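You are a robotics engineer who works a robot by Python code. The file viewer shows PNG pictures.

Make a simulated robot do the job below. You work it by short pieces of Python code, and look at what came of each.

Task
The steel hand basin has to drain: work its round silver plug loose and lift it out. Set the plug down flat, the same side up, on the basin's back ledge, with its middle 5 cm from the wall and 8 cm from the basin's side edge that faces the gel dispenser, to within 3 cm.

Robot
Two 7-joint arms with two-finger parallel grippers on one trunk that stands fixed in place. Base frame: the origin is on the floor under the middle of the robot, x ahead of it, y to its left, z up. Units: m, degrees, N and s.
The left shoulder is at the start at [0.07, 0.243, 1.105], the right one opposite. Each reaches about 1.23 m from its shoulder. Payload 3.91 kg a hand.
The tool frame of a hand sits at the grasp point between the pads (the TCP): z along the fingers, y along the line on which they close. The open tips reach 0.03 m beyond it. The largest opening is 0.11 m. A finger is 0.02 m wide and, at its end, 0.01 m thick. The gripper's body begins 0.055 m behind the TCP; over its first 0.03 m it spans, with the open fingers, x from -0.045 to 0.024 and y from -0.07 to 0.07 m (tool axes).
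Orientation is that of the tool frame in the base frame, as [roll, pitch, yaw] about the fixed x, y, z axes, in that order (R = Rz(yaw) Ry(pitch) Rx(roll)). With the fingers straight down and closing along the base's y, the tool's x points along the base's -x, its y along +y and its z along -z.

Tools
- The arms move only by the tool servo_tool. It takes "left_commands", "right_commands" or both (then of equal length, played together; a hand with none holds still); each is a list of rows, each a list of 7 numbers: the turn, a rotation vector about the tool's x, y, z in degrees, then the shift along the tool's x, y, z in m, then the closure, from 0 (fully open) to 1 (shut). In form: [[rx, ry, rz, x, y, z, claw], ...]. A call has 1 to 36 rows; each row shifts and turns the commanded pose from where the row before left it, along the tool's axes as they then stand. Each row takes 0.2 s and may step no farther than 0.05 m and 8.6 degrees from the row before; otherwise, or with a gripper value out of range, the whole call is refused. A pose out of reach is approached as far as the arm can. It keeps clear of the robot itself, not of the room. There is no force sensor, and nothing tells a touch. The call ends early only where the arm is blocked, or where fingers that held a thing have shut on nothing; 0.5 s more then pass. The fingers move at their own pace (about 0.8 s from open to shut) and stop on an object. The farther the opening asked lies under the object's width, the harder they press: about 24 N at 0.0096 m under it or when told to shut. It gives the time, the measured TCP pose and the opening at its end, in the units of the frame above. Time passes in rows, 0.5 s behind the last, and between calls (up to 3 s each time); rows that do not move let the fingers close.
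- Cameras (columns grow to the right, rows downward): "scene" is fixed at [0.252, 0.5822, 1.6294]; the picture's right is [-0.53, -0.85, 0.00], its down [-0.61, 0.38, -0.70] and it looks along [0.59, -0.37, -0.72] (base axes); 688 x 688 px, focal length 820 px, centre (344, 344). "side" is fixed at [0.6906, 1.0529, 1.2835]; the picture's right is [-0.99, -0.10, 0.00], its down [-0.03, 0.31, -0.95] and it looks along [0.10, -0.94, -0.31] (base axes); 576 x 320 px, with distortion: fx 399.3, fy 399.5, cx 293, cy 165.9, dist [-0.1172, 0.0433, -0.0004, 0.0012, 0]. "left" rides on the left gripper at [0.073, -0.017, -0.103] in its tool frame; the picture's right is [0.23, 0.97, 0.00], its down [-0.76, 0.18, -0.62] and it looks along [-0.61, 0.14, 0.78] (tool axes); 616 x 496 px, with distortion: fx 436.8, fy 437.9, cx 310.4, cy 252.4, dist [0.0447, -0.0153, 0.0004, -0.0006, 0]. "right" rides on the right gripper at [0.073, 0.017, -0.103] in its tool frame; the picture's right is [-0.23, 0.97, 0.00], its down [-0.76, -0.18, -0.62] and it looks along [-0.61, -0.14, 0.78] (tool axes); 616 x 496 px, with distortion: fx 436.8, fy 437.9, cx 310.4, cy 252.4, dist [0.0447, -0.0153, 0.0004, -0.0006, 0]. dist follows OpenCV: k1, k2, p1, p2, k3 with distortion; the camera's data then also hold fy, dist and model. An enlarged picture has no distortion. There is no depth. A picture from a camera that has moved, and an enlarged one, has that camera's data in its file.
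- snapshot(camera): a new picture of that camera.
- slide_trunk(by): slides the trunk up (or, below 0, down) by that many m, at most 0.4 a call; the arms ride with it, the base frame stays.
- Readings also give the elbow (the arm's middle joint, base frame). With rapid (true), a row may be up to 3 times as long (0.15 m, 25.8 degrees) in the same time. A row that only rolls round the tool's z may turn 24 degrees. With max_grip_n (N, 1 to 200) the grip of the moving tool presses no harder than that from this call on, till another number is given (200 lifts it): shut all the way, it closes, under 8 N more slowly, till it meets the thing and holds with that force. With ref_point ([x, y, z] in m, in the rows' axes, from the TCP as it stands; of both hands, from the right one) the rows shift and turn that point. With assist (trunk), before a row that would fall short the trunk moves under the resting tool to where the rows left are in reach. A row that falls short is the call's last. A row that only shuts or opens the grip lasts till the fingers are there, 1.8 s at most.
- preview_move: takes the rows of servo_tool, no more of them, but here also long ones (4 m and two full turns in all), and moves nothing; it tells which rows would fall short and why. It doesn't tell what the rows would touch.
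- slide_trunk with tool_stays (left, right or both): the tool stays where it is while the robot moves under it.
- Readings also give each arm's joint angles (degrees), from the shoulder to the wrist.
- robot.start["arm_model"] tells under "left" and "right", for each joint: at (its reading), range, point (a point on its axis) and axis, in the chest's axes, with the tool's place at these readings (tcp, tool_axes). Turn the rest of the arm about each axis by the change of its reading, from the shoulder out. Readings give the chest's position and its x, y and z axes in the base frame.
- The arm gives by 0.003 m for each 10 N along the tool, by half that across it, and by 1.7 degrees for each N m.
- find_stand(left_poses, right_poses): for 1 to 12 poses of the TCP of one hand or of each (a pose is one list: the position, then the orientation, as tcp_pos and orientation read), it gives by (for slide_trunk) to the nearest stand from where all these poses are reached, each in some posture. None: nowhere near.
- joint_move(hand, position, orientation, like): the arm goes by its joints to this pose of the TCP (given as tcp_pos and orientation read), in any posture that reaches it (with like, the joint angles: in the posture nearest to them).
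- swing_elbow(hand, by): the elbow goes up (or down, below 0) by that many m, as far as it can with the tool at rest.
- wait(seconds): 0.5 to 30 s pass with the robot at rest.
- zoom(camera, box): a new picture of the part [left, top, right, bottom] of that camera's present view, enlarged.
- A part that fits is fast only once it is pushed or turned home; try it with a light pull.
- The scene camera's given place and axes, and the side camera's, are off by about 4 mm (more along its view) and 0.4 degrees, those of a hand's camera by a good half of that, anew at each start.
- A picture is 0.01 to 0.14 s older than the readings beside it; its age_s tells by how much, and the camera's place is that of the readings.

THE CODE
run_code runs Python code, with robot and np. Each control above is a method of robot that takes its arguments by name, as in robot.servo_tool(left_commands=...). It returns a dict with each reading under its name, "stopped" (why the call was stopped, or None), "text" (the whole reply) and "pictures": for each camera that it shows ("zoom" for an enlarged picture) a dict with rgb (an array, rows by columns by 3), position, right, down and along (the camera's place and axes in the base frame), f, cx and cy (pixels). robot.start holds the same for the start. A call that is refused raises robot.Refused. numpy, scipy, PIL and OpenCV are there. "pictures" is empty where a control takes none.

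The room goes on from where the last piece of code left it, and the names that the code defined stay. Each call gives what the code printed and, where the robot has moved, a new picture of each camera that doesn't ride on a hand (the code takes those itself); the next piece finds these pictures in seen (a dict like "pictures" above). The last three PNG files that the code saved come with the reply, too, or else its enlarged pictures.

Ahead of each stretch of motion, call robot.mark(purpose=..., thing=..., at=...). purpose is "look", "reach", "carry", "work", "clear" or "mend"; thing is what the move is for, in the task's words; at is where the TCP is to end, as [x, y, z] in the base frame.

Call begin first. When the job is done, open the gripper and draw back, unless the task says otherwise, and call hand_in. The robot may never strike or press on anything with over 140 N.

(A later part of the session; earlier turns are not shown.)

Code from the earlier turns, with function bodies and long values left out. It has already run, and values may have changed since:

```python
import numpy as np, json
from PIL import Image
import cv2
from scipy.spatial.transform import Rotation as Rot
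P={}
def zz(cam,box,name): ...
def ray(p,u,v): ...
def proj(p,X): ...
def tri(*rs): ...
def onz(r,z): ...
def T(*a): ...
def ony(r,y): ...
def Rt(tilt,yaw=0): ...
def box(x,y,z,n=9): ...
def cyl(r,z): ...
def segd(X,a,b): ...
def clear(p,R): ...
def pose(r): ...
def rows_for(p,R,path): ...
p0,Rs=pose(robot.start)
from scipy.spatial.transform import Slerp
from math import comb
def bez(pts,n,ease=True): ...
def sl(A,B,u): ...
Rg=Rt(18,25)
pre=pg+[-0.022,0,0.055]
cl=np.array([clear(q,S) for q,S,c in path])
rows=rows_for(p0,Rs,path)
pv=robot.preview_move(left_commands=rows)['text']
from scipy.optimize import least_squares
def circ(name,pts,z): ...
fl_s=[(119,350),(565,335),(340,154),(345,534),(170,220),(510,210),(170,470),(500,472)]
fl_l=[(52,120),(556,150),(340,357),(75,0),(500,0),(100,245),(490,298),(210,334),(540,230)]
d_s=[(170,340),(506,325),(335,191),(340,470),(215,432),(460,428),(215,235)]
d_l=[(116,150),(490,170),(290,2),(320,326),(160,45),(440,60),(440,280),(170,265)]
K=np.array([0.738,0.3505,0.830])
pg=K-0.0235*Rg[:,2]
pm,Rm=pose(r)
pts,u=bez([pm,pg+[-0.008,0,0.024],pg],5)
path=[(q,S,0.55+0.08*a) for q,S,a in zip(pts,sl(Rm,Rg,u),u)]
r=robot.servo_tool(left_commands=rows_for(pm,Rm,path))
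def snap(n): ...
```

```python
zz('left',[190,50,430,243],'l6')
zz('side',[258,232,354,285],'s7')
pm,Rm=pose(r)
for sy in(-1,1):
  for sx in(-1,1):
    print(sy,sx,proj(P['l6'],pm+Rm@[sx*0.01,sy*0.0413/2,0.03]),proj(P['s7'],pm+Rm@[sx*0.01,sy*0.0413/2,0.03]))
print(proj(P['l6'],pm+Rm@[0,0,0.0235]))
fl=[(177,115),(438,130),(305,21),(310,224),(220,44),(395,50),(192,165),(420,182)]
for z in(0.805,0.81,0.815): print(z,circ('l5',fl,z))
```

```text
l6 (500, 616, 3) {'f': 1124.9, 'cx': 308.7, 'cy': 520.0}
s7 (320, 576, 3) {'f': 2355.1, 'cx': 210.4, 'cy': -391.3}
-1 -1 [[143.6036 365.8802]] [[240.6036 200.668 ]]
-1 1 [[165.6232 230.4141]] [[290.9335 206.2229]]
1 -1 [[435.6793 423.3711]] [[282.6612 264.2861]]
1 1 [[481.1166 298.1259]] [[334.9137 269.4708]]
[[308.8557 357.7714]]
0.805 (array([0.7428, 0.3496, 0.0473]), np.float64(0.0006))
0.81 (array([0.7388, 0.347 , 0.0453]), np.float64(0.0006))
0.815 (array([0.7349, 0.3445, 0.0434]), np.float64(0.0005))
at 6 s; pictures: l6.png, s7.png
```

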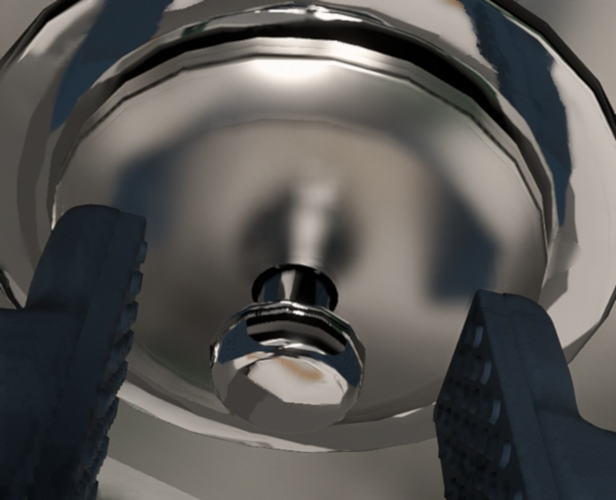

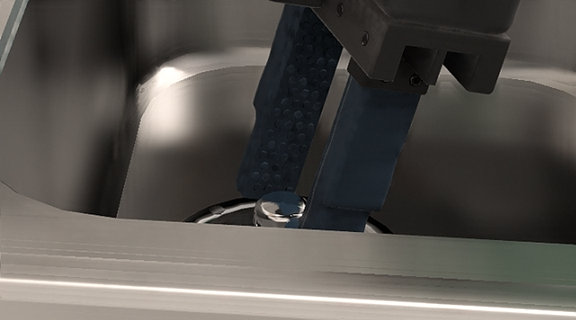

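```python
d=Rm.T@np.array([0.002,0.001,-0.002])
robot.mark(purpose='reach',thing='round silver plug',at=(pm+[0.002,0.001,-0.002]).tolist())
r=robot.servo_tool(left_commands=[[0,0,0,*map(float,d),0.72],[0,0,0,0,0,0,1]]);print(r['text'])
snap('l7')
zz('left',[190,50,430,243],'l8')
```

```text
time_s: 6.2
left_tcp_pos: [0.7317, 0.3475, 0.8509]
left_orientation: [179.7, 18.1, -154.8]
left_opening: 0.0195
left_joint angles: [65.8, 60.8, -68.2, 117.1, 61.6, -92.0, 77.7]
left_elbow: [0.3438, 0.6984, 1.0011]
right_tcp_pos: [0.6817, -0.012, 1.1453]
right_orientation: [-179.9, -0.1, -180.0]
right_opening: 0.11
right_joint angles: [90.3, 26.4, -63.5, 106.3, 97.8, -115.4, 81.6]
right_elbow: [0.5692, -0.4529, 1.1247]
left joints allow a turn about the tool's z of: [250.0, -100.0]
trunk travel left (down, up): [-0.55, 0.39]
chest position: [0.0104, 0.003, 1.1031]
chest axes: [[1.0, 0.0, -0.0094], [0.0, 1.0, -0.0023], [0.0094, 0.0023, 1.0]]
l8 (500, 616, 3) {'f': 1124.9, 'cx': 308.7, 'cy': 520.0}
at 6 s; pictures: scene, side, l7.png, l8.png
```

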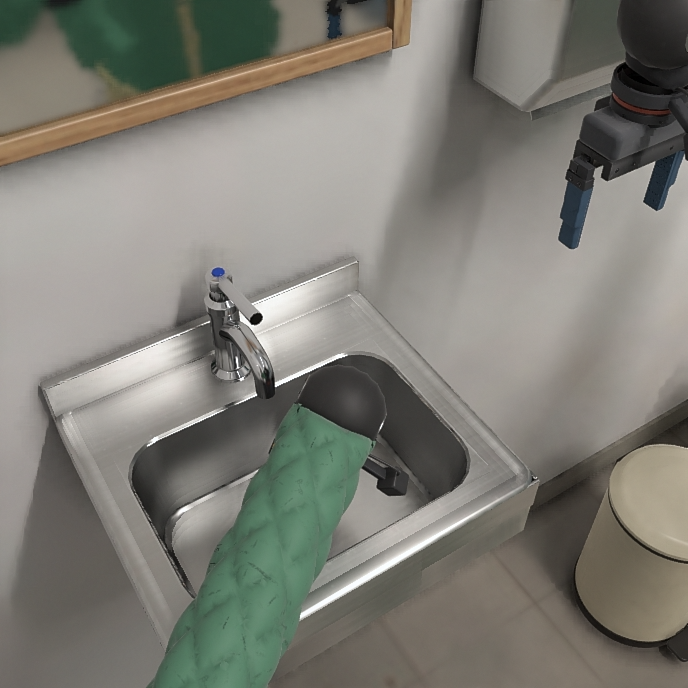

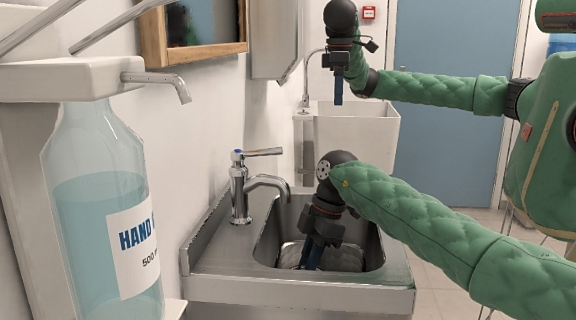

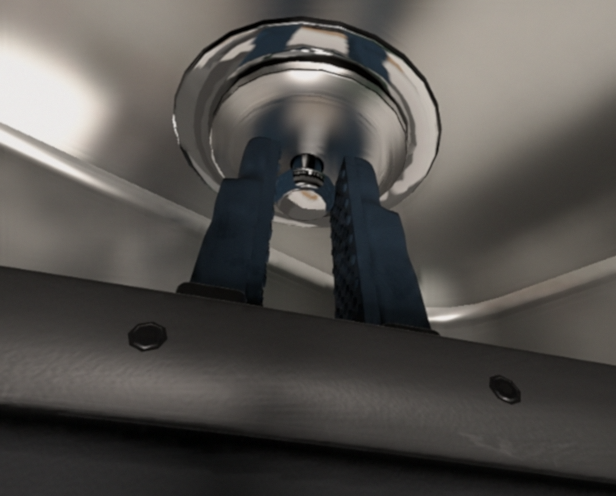

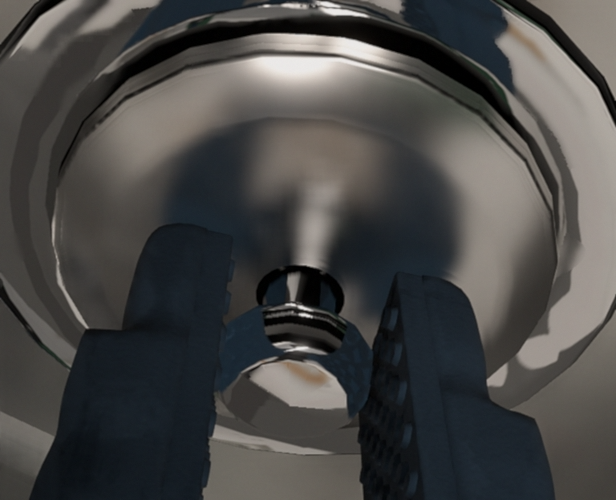

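```python
pG,RG=pose(r)
Kc=pG+0.0225*Rg[:,2];print(Kc)
yaws=[31,37,37,30,22,15,15,20,25];ups=np.linspace(0.0007,0.007,len(yaws))
path=[]
for y,h in zip(yaws,ups):
    S=Rt(18,y);path.append((Kc+[0,0,h]-0.0225*S[:,2],S,1))
print(np.array([clear(q,S) for q,S,c in path]).min(0))
robot.mark(purpose='work',thing='round silver plug',at=path[-1][0].tolist())
r=robot.servo_tool(left_commands=rows_for(pG,Rg,path));print(r['text']);cmd=path[-1][:2];print(cmd[0])
snap('l9')
zz('left',[160,0,460,242],'l10')
```

```text
[0.738  0.3504 0.8295]
[0.0195 0.0145 0.1266]
time_s: 8.5
left_tcp_pos: [0.732, 0.3449, 0.857]
left_orientation: [179.9, 18.3, -154.5]
left_opening: 0.0195
left_joint angles: [66.1, 60.6, -67.6, 117.2, 61.8, -92.6, 77.9]
left_elbow: [0.3461, 0.6961, 0.9958]
right_tcp_pos: [0.6819, -0.012, 1.1451]
right_orientation: [-179.9, -0.1, -180.0]
right_opening: 0.11
right_joint angles: [90.3, 26.4, -63.5, 106.3, 97.8, -115.4, 81.7]
right_elbow: [0.5692, -0.4529, 1.1247]
left joints allow a turn about the tool's z of: [250.0, -100.0]
trunk travel left (down, up): [-0.55, 0.39]
chest position: [0.0107, 0.003, 1.1032]
chest axes: [[1.0, 0.0002, -0.0097], [-0.0002, 1.0, -0.0022], [0.0097, 0.0022, 1.0]]
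[0.7317 0.3475 0.8579]
l10 (500, 616, 3) {'f': 901.5, 'cx': 308.5, 'cy': 517.1}
at 8 s; pictures: scene, side, l9.png, l10.png
```

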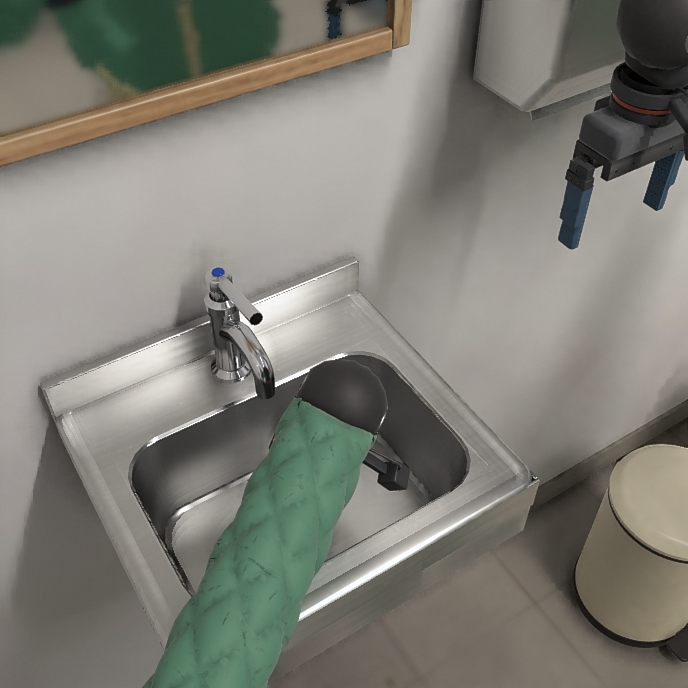

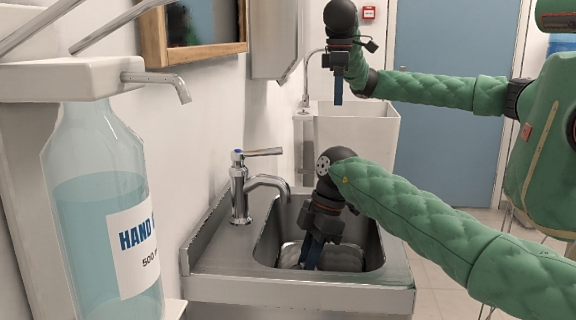

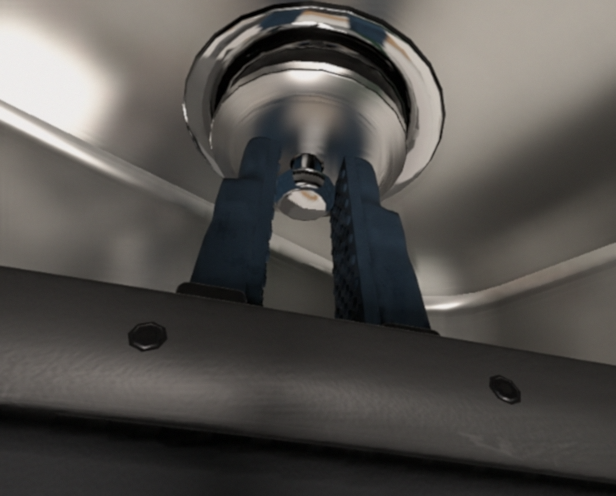

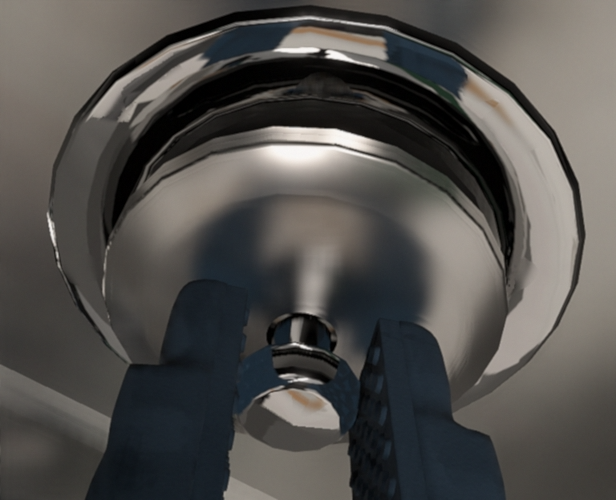

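```python
path=[(cmd[0]+[0,0,h],Rg,1) for h in(0.005,0.012,0.02)]
print(np.array([clear(q,S) for q,S,c in path]).min(0))
robot.mark(purpose='work',thing='round silver plug',at=path[-1][0].tolist())
r=robot.servo_tool(left_commands=rows_for(*cmd,path));print(r['text']);cmd=path[-1][:2];print(cmd[0])
snap('l11')
zz('side',[250,170,370,280],'s8')
```

```text
[0.0141 0.0259 0.1319]
time_s: 9.5
left_tcp_pos: [0.7315, 0.3457, 0.8795]
left_orientation: [179.9, 18.3, -154.6]
left_opening: 0.0195
left_joint angles: [67.2, 60.6, -66.6, 117.5, 63.1, -94.1, 77.5]
left_elbow: [0.3471, 0.6983, 1.0036]
right_tcp_pos: [0.6817, -0.0121, 1.1452]
right_orientation: [-179.9, -0.1, -180.0]
right_opening: 0.11
right_joint angles: [90.3, 26.4, -63.5, 106.3, 97.8, -115.4, 81.6]
right_elbow: [0.5692, -0.4529, 1.1247]
left joints allow a turn about the tool's z of: [250.0, -110.0]
trunk travel left (down, up): [-0.55, 0.39]
chest position: [0.0105, 0.003, 1.1032]
chest axes: [[1.0, 0.0, -0.0095], [0.0, 1.0, -0.0022], [0.0095, 0.0022, 1.0]]
[0.7317 0.3475 0.8779]
s8 (320, 576, 3) {'f': 1146.4, 'cx': 238.5, 'cy': -11.9}
at 9 s; pictures: scene, side, l11.png, s8.png
```

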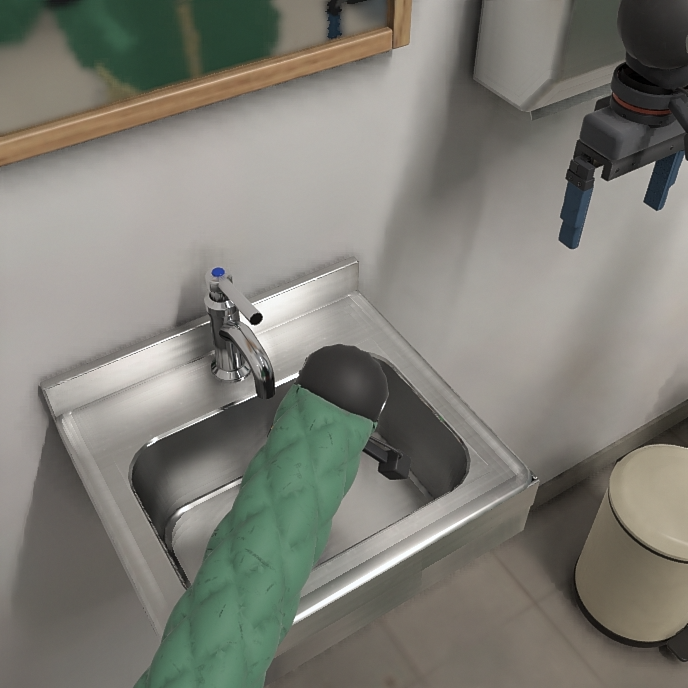

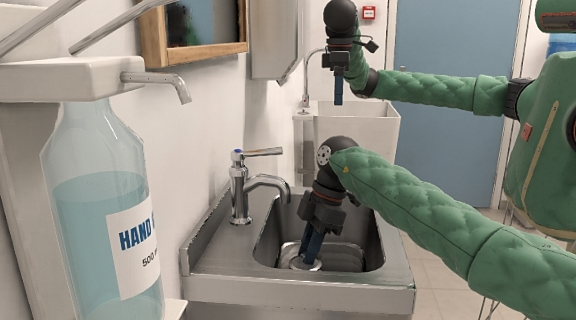

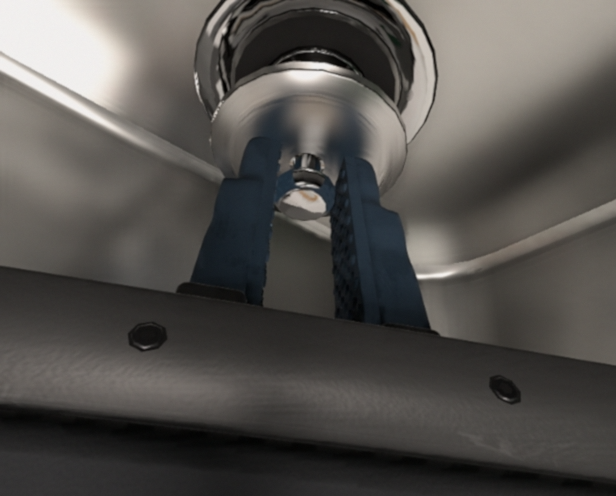

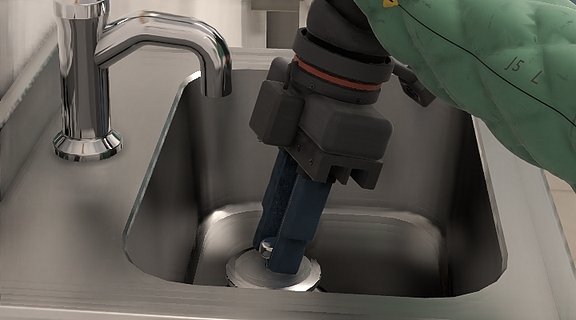

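```python
g=zz('left',[190,0,440,200],'l12')
Image.fromarray((255*(g['rgb']/255.)**0.55).astype(np.uint8)).save('l12.png')
zz('side',[258,232,354,285],'s9')
```

```text
l12 (500, 616, 3) {'f': 1080.6, 'cx': 296.6, 'cy': 619.9}
s9 (320, 576, 3) {'f': 2355.1, 'cx': 210.4, 'cy': -391.3}
at 9 s; pictures: l12.png, s9.png
```

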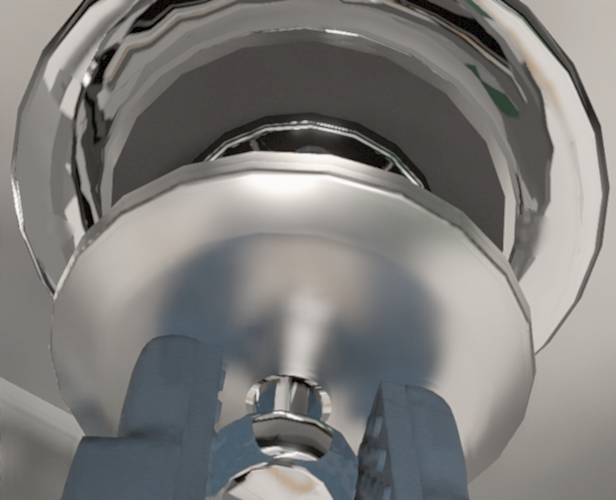

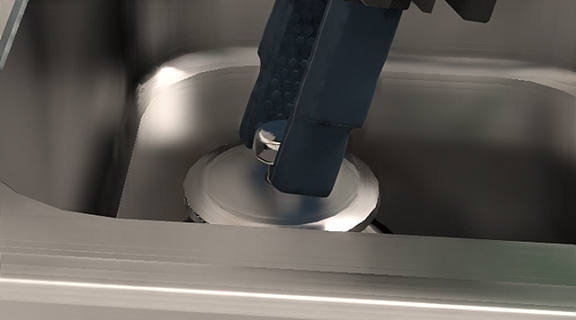

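```python
print('skirting foot',onz(ray(P['l0'],300,76),0),onz(ray(P['r0'],300,53),0),onz(ray(P['scene'],600,471),0))
Rp=Rt(18,0)
hov=np.array([0.862,0.468,0.990])-0.0225*Rp[:,2]
c0=cmd[0]
pts,u=bez([c0,c0+[-0.02,0.015,0.05],[0.69,0.46,1.02],[0.78,0.475,1.05],hov],16)
path=[(q,S,1) for q,S in zip(pts,sl(Rg,Rp,(u-0.1)/0.55))]
cl=np.array([clear(q,S) for q,S,c in path]);print(np.c_[pts,cl])
rows=rows_for(*cmd,path)
pv=robot.preview_move(left_commands=rows)['text'];print(pv)
if cl.min()>0.013 and 'every row' in pv:
    robot.mark(purpose='carry',thing='round silver plug',at=(hov-[0,0,0.03]).tolist())
    r=robot.servo_tool(left_commands=rows);print(r['text']);cmd=path[-1][:2];print(cmd[0])
    snap('l13')
    zz('side',[170,195,290,280],'s10')
    zz('scene',[70,320,210,460],'c4')
```

```text
skirting foot [0.9023 0.6602 0.    ] [ 0.9094 -0.0938  0.    ] [ 0.9067 -0.5558 -0.    ]
[[0.729  0.35   0.8848 0.0134 0.0297 0.1345]
 [0.7255 0.3551 0.8952 0.0112 0.0324 0.1381]
 [0.7218 0.3629 0.9083 0.0085 0.04   0.1422]
 [0.7187 0.3734 0.9235 0.0092 0.052  0.1466]
 [0.7171 0.3861 0.9402 0.0125 0.0677 0.15  ]
 [0.7177 0.4005 0.958  0.0254 0.0852 0.1513]
 [0.7216 0.416  0.9762 0.0353 0.0946 0.1496]
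 [0.7298 0.4315 0.9936 0.044  0.1045 0.1437]
 [0.7433 0.4456 1.0087 0.0409 0.117  0.1328]
 [0.7616 0.4568 1.0196 0.0402 0.1277 0.1166]
 [0.7825 0.4641 1.0252 0.0442 0.1333 0.0956]
 [0.8032 0.4679 1.026  0.0479 0.134  0.0749]
 [0.8217 0.4692 1.0234 0.0486 0.1315 0.0564]
 [0.8368 0.4692 1.0192 0.041  0.1272 0.0413]
 [0.848  0.4686 1.0148 0.0369 0.1228 0.0301]
 [0.855  0.468  1.0114 0.0352 0.1194 0.0231]]
every row is in reach
at 9 s; pictures: scene, side
```

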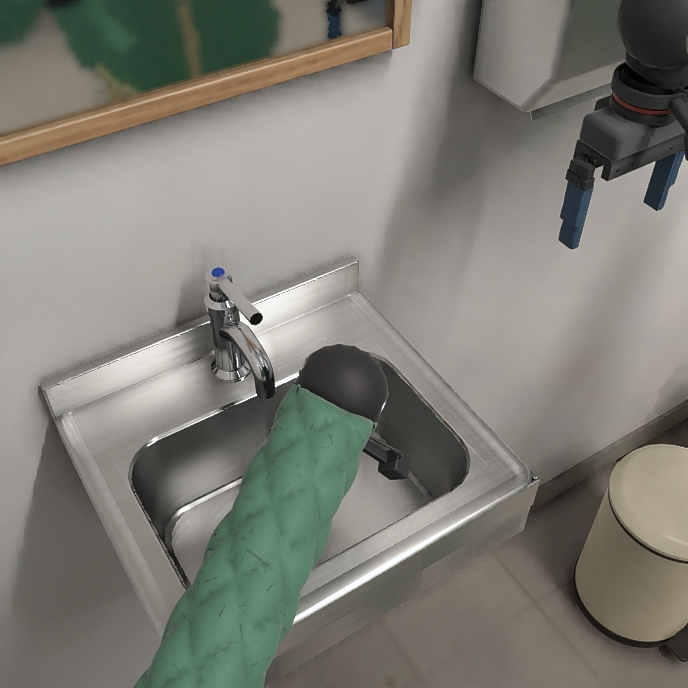

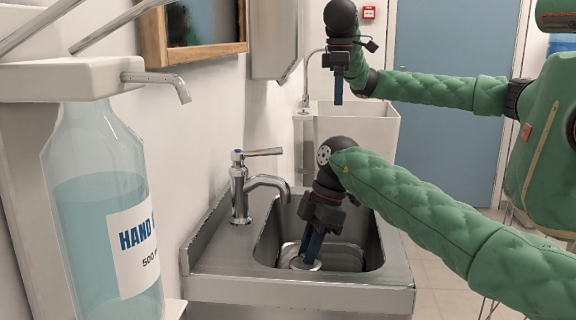

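```python
pts,u=bez([c0,c0+[-0.04,0.015,0.05],[0.675,0.46,1.02],[0.78,0.475,1.05],hov],16)
path=[(q,S,1) for q,S in zip(pts,sl(Rg,Rp,(u-0.1)/0.55))]
cl=np.array([clear(q,S) for q,S,c in path]);print(np.c_[pts,cl])
rows=rows_for(*cmd,path)
pv=robot.preview_move(left_commands=rows)['text'];print(pv)
if cl.min()>0.013 and 'every row' in pv:
    robot.mark(purpose='carry',thing='round silver plug',at=(hov-[0,0,0.03]).tolist())
    r=robot.servo_tool(left_commands=rows);print(r['text']);cmd=path[-1][:2];print(cmd[0])
    snap('l13')
    zz('side',[170,195,290,280],'s10')
    zz('scene',[70,320,210,460],'c4')
```

```text
[[0.727  0.3498 0.8842 0.0155 0.0275 0.1366]
 [0.7207 0.3545 0.8941 0.0159 0.0282 0.1429]
 [0.7142 0.3621 0.907  0.0158 0.0358 0.1498]
 [0.7087 0.3727 0.9225 0.0191 0.0495 0.1567]
 [0.7053 0.3859 0.9399 0.0239 0.0668 0.1617]
 [0.7054 0.401  0.9585 0.0349 0.0854 0.1636]
 [0.71   0.4171 0.9774 0.0456 0.0953 0.1611]
 [0.7202 0.4329 0.9951 0.0506 0.1057 0.1533]
 [0.7362 0.4468 1.0099 0.0463 0.1181 0.1399]
 [0.7566 0.4574 1.0201 0.0427 0.1281 0.1215]
 [0.7789 0.4642 1.0253 0.0443 0.1333 0.0992]
 [0.8007 0.4678 1.026  0.0479 0.1341 0.0774]
 [0.82   0.4692 1.0236 0.0492 0.1316 0.0581]
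 [0.8359 0.4692 1.0194 0.0414 0.1274 0.0422]
 [0.8477 0.4686 1.0149 0.037  0.1229 0.0305]
 [0.855  0.468  1.0114 0.0352 0.1194 0.0231]]
every row is in reach
time_s: 13.0
left_tcp_pos: [0.8537, 0.4689, 1.0139]
left_orientation: [179.9, 18.2, -179.5]
left_opening: 0.0195
left_joint angles: [76.9, 60.1, -61.2, 95.7, 74.5, -92.3, 31.9]
left_elbow: [0.3649, 0.6954, 1.0533]
right_tcp_pos: [0.6819, -0.0121, 1.1451]
right_orientation: [-179.8, -0.1, -180.0]
right_opening: 0.11
right_joint angles: [90.3, 26.5, -63.4, 106.4, 97.9, -115.4, 81.7]
right_elbow: [0.5697, -0.4522, 1.1246]
left joints allow a turn about the tool's z of: [200.0, -140.0]
trunk travel left (down, up): [-0.55, 0.39]
chest position: [0.0112, 0.003, 1.1042]
chest axes: [[0.9999, 0.0, -0.0103], [0.0, 1.0, -0.0028], [0.0103, 0.0028, 0.9999]]
[0.855  0.468  1.0114]
s10 (320, 576, 3) {'f': 1461.8, 'cx': 523.7, 'cy': -106.7}
c4 (688, 688, 3) {'f': 4028.3, 'cx': 1346.5, 'cy': 117.9}
at 13 s; pictures: scene, side, l13.png, s10.png, c4.png
```

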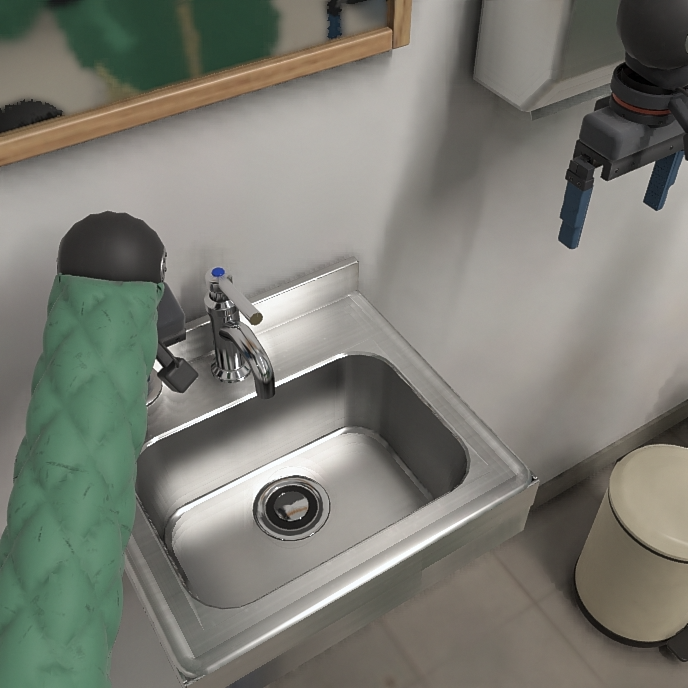

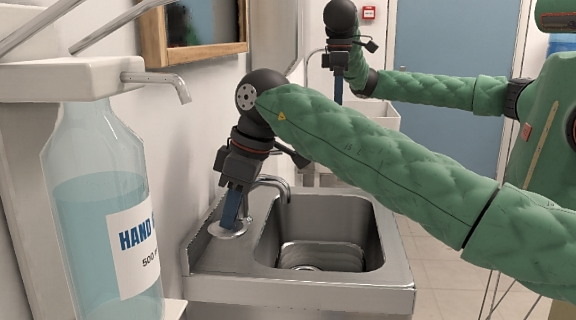

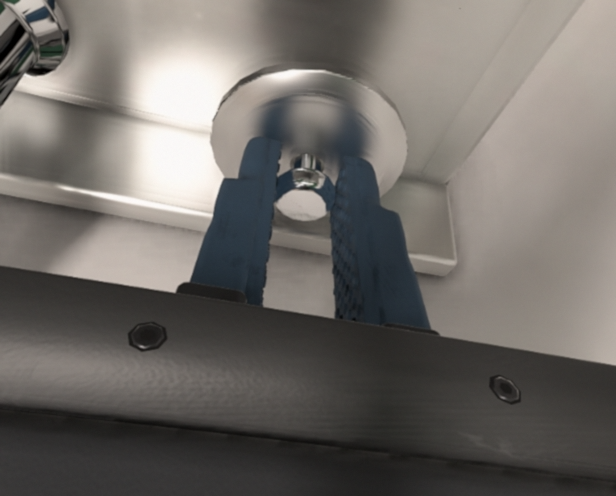

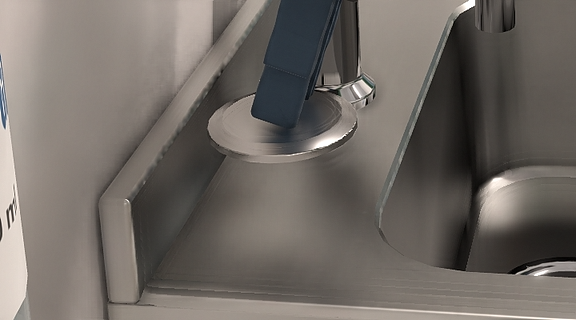

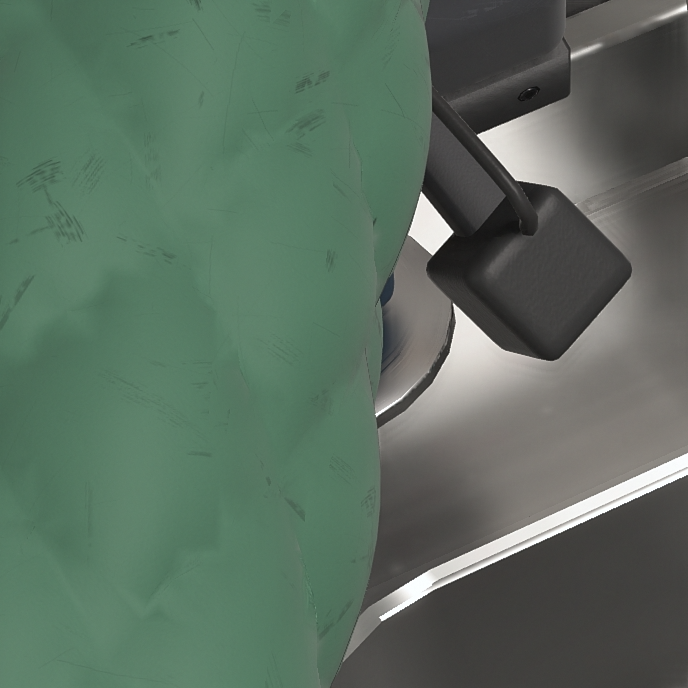

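```python
zz('scene',[232,448,352,568],'c5')
g=zz('side',[180,205,276,258],'s11')
Image.fromarray(cv2.resize(g['rgb'][60:260,130:450],None,fx=3,fy=3,interpolation=cv2.INTER_CUBIC)).save('s11.png')
zz('left',[330,110,530,290],'l14')
```

```text
c5 (688, 688, 3) {'f': 4699.7, 'cx': 642.1, 'cy': -596.3}
s11 (320, 576, 3) {'f': 2347.4, 'cx': 676.0, 'cy': -230.3}
l14 (500, 616, 3) {'f': 1221.7, 'cx': -23.5, 'cy': 395.5}
at 13 s; pictures: c5.png, s11.png, l14.png
```

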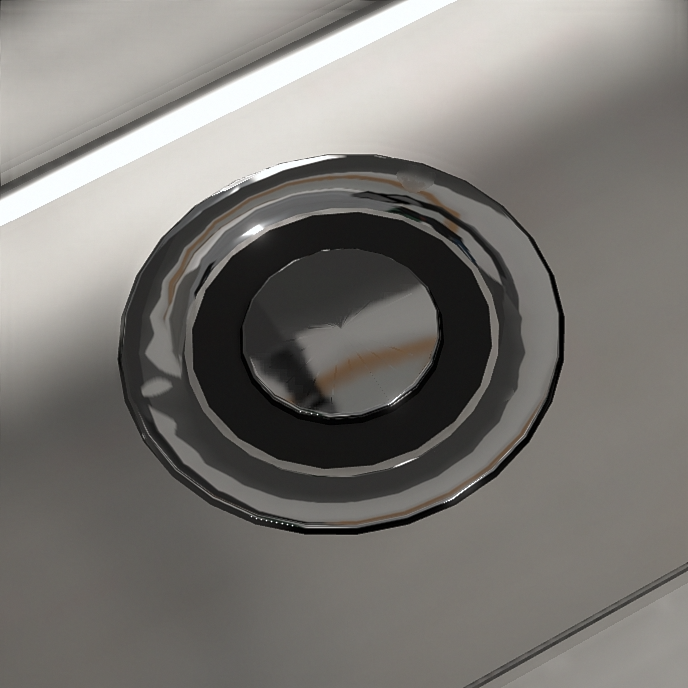

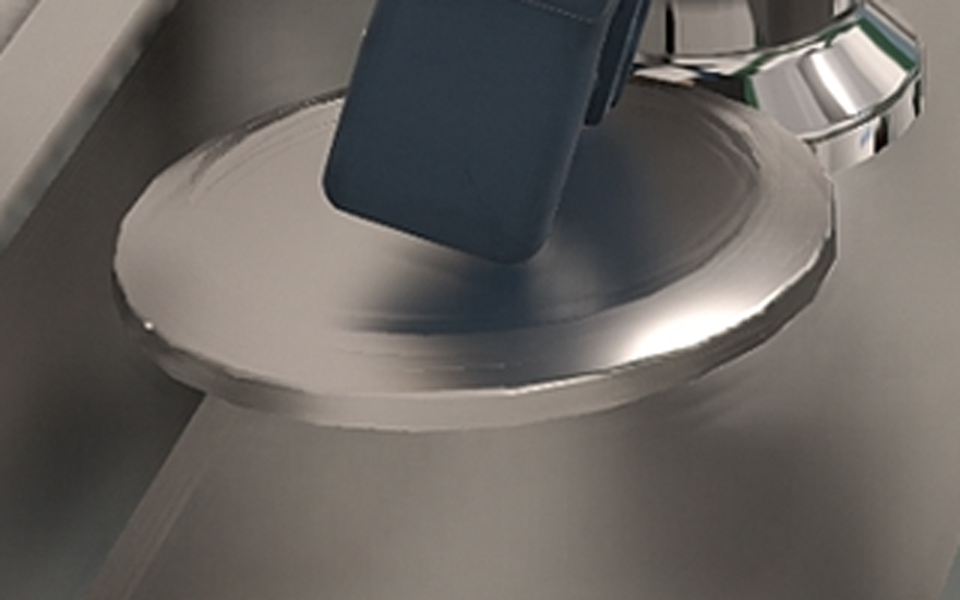

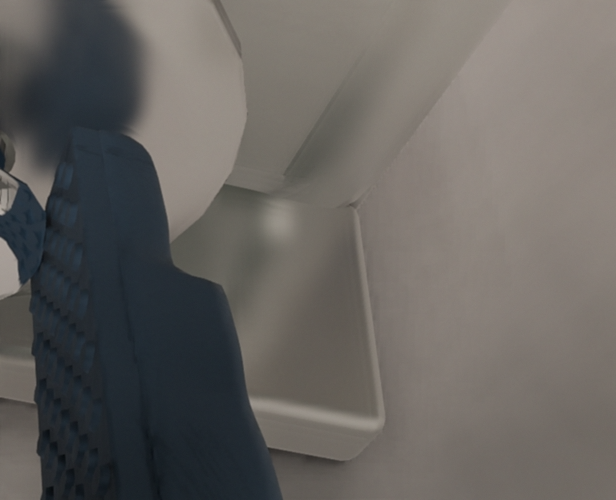

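```python
def cor(n):
    q=dict(P[n]);q['position']=q['position']+0.002*q['right']+0.0012*q['down'];P[n+'c']=q
for n in('l14','l13','l7','l8'):cor(n)
print('inner corner',T(('l14c',283,177),('s4',125,163)),T(('l14c',283,177),('c2',271,338)))
print('splash bottom',T(('l14c',356,207),('s4',103,192)),T(('l14c',356,207),('c2',188,360)))
print('splash top',T(('l14c',381,426),('s4',90,68)),T(('l14c',381,426),('c2',131,209)))
# plug's upper rim
sp=[(114,270),(150,326),(290,388),(400,397),(510,393),(700,350),(790,290),(832,225),(810,150),(740,105),(270,115),(190,153),(130,212)]
sp=[(130+u/3,60+v/3) for u,v in sp]
hp=[(211,135),(407,148),(300,69),(240,88),(370,90),(220,168),(393,185)]
def res(x,useh=True):
    c=x[:3];n=np.array([x[3],x[4],1.]);n/=np.linalg.norm(n);o=[]
    for nm,pp in(('s11',sp),('l13c',hp)):
        for p in pp:
            a,d=ray(P[nm],*p);X=a+d*((c-a)@n)/(d@n);o.append(np.linalg.norm(X-c)-x[5])
    return o
s=least_squares(res,[0.861,0.469,0.978,0,0,0.034]);print(s.x,np.abs(s.fun).max())
```

```text
inner corner (array([0.9011, 0.5322, 0.9327]), [0.0017, 0.0017]) (array([0.898 , 0.532 , 0.9315]), [0.0015, 0.0015])
splash bottom (array([0.9037, 0.5482, 0.9323]), [0.0009, 0.0009]) (array([0.9022, 0.5484, 0.9306]), [0.0014, 0.0014])
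splash top (array([0.9045, 0.548 , 0.9792]), [0.0004, 0.0004]) (array([0.9013, 0.5475, 0.979 ]), [0.0018, 0.0018])
[ 0.8615  0.469   0.9781 -0.0064 -0.005   0.0337] 0.0008468607333198333
at 13 s; pictures: none, as the robot has not moved
```

```python
path=[(cmd[0]+np.array([0.0015,-0.001,-0.043])*a,Rp,1) for a in(0.2,0.48,0.72,0.87,0.95,1.0)]
robot.mark(purpose='carry',thing='round silver plug',at=path[-1][0].tolist())
r=robot.servo_tool(left_commands=rows_for(*cmd,path));print(r['text']);cmd=path[-1][:2];print(cmd[0])
snap('l15')
g=zz('side',[180,228,276,281],'s12')
Image.fromarray(cv2.resize(g['rgb'][60:260,130:450],None,fx=3,fy=3,interpolation=cv2.INTER_CUBIC)).save('s12.png')
```

```text
time_s: 14.4
left_tcp_pos: [0.8554, 0.4685, 0.9743]
left_orientation: [180.0, 18.3, -179.5]
left_opening: 0.0195
left_joint angles: [75.0, 60.6, -63.2, 96.1, 73.5, -88.6, 32.4]
left_elbow: [0.3578, 0.6969, 1.0435]
right_tcp_pos: [0.6811, -0.0123, 1.1456]
right_orientation: [-179.9, -0.1, -180.0]
right_opening: 0.11
right_joint angles: [90.4, 26.4, -63.4, 106.3, 97.9, -115.4, 81.7]
right_elbow: [0.5693, -0.4525, 1.1211]
left joints allow a turn about the tool's z of: [200.0, -140.0]
trunk travel left (down, up): [-0.55, 0.39]
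chest position: [0.0096, 0.0034, 1.1031]
chest axes: [[1.0, 0.0, -0.0093], [0.0, 1.0, -0.0025], [0.0093, 0.0025, 1.0]]
[0.8565 0.467  0.9684]
s12 (320, 576, 3) {'f': 2320.7, 'cx': 672.5, 'cy': -362.2}
at 14 s; pictures: scene, side, l15.png, s12.png
```

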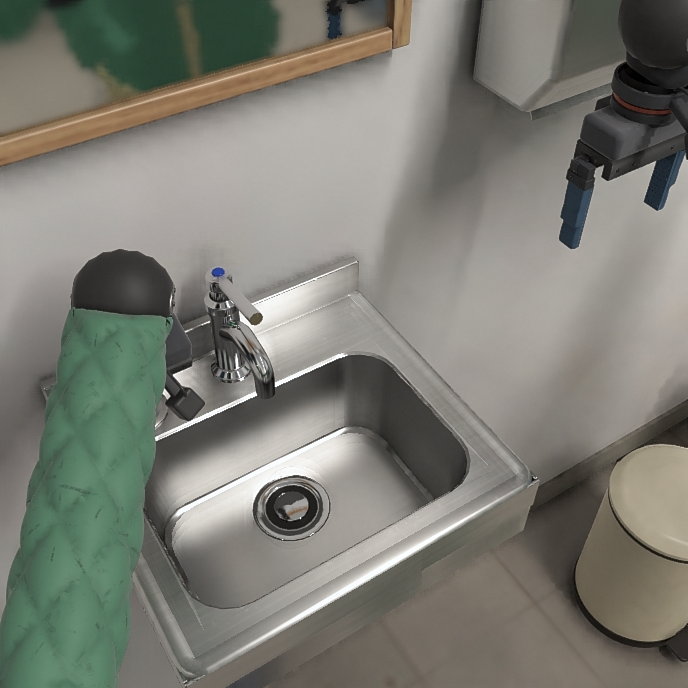

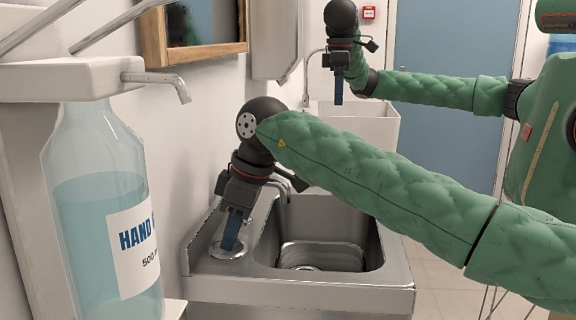

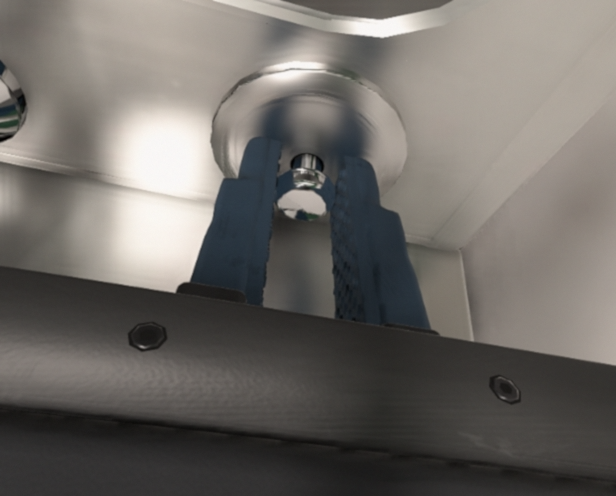

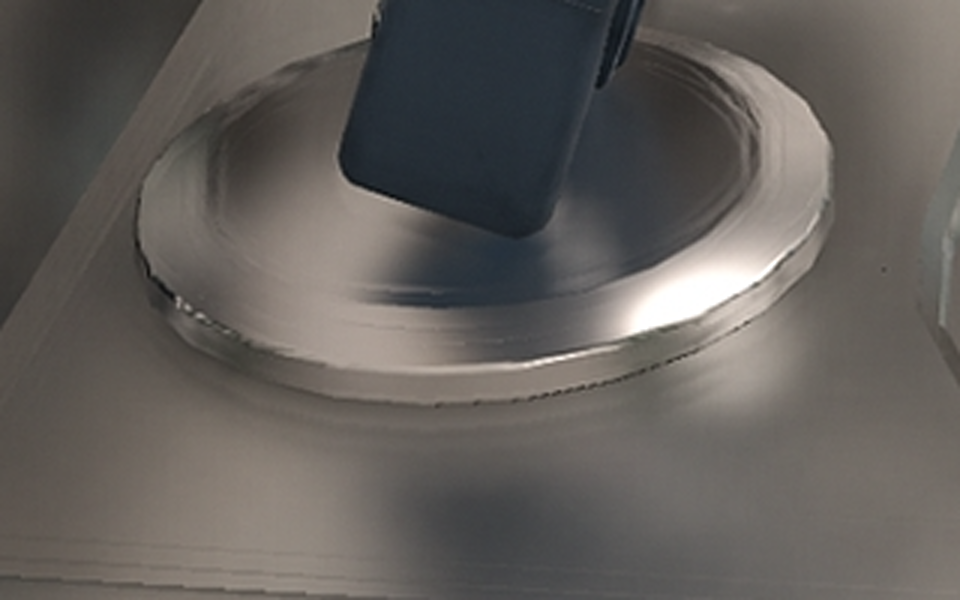

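```python
c0=cmd[0]+[0,0,0.003]
end=np.array([0.70,0.50,1.12])
pts,u=bez([c0,c0+[-0.005,0,0.07],[0.80,0.49,1.09],end],9)
path=[(c0,Rp,0.82),(c0,Rp,0.6)]+[(q,Rp,0.6*(1-np.clip((a-0.15)/0.85,0,1))) for q,a in zip(pts,u)]
print(np.array([clear(q,S) for q,S,c in path]).min(0))
rows=rows_for(*cmd,path);rows[1][:6]=[0]*6
robot.mark(purpose='clear',thing='round silver plug',at=end.tolist())
r=robot.servo_tool(left_commands=rows);print(r['text']);cmd=path[-1][:2]
zz('scene',[30,340,190,500],'c6')
g=zz('side',[180,228,276,281],'s13')
Image.fromarray(cv2.resize(g['rgb'][60:260,130:450],None,fx=3,fy=3,interpolation=cv2.INTER_CUBIC)).save('s13.png')
```

```text
[0.0341 0.0794 0.0216]
time_s: 17.2
left_tcp_pos: [0.6981, 0.4977, 1.1176]
left_orientation: [179.8, 18.2, -179.7]
left_opening: 0.1097
left_joint angles: [82.6, 73.4, -57.2, 111.8, 85.7, -100.0, 36.1]
left_elbow: [0.2539, 0.7522, 1.0944]
right_tcp_pos: [0.6811, -0.0126, 1.1454]
right_orientation: [-179.9, -0.1, -180.0]
right_opening: 0.11
right_joint angles: [90.7, 26.4, -63.2, 106.0, 98.2, -115.7, 81.5]
right_elbow: [0.5721, -0.4533, 1.1211]
left joints allow a turn about the tool's z of: [200.0, -130.0]
trunk travel left (down, up): [-0.55, 0.39]
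chest position: [0.0083, 0.0038, 1.0983]
chest axes: [[1.0, -0.0002, -0.0086], [0.0001, 1.0, -0.0032], [0.0086, 0.0032, 1.0]]
c6 (688, 688, 3) {'f': 3524.8, 'cx': 1350.2, 'cy': 17.2}
s13 (320, 576, 3) {'f': 2320.7, 'cx': 672.5, 'cy': -362.2}
at 17 s; pictures: scene, side, c6.png, s13.png
```

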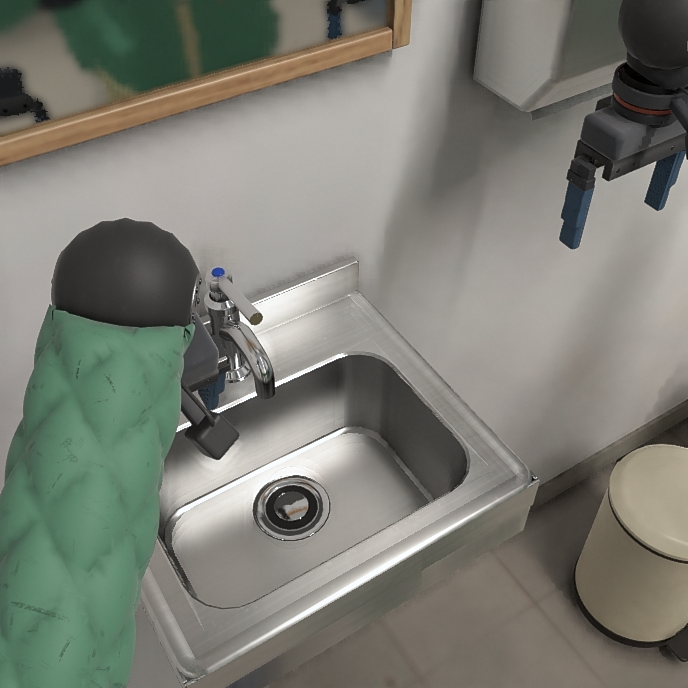

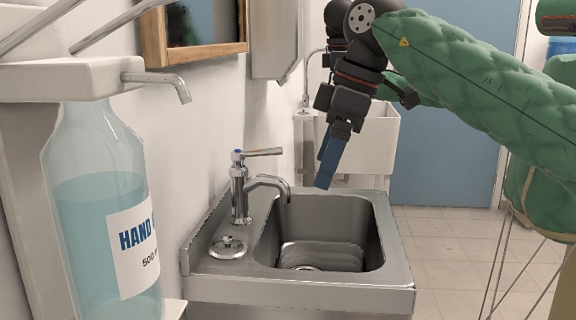

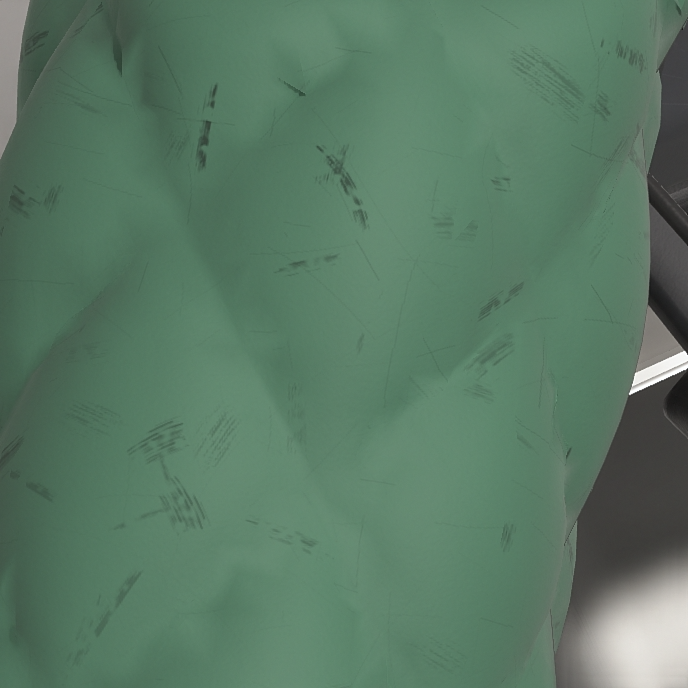

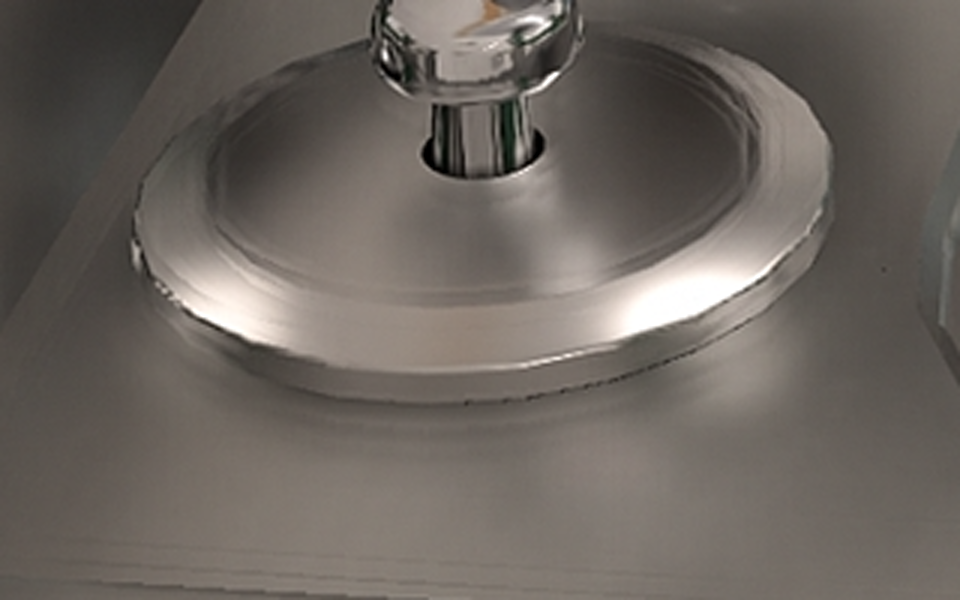

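```python
snap('l16');cor('l16')
sp=[(134,220),(175,300),(330,370),(430,372),(530,364),(700,320),(790,260),(833,175),(800,95),(720,48),(280,68),(180,125)]
sp=[(130+u/3,60+v/3) for u,v in sp]
for z in(0.937,0.939):
    c,e=circ('s13',sp,z);print(z,c,e,'from wall',0.915-c[0],'from side edge',0.548-c[1])
print(proj(P['l16c'],[c[0],c[1],0.939]))
```

```text
0.937 [0.864  0.4669 0.0339] 0.0007 from wall 0.05102663511080319 from side edge 0.08110078073315624
0.939 [0.863  0.4703 0.0337] 0.0007 from wall 0.05202734717364432 from side edge 0.07771838084427352
[[246.4398 160.2793]]
at 17 s; pictures: l16.png
```

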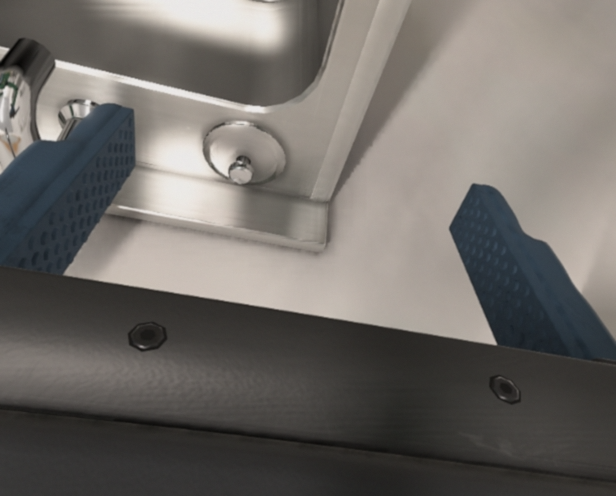

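Request:
hand_in()

```text
Handed in.
```

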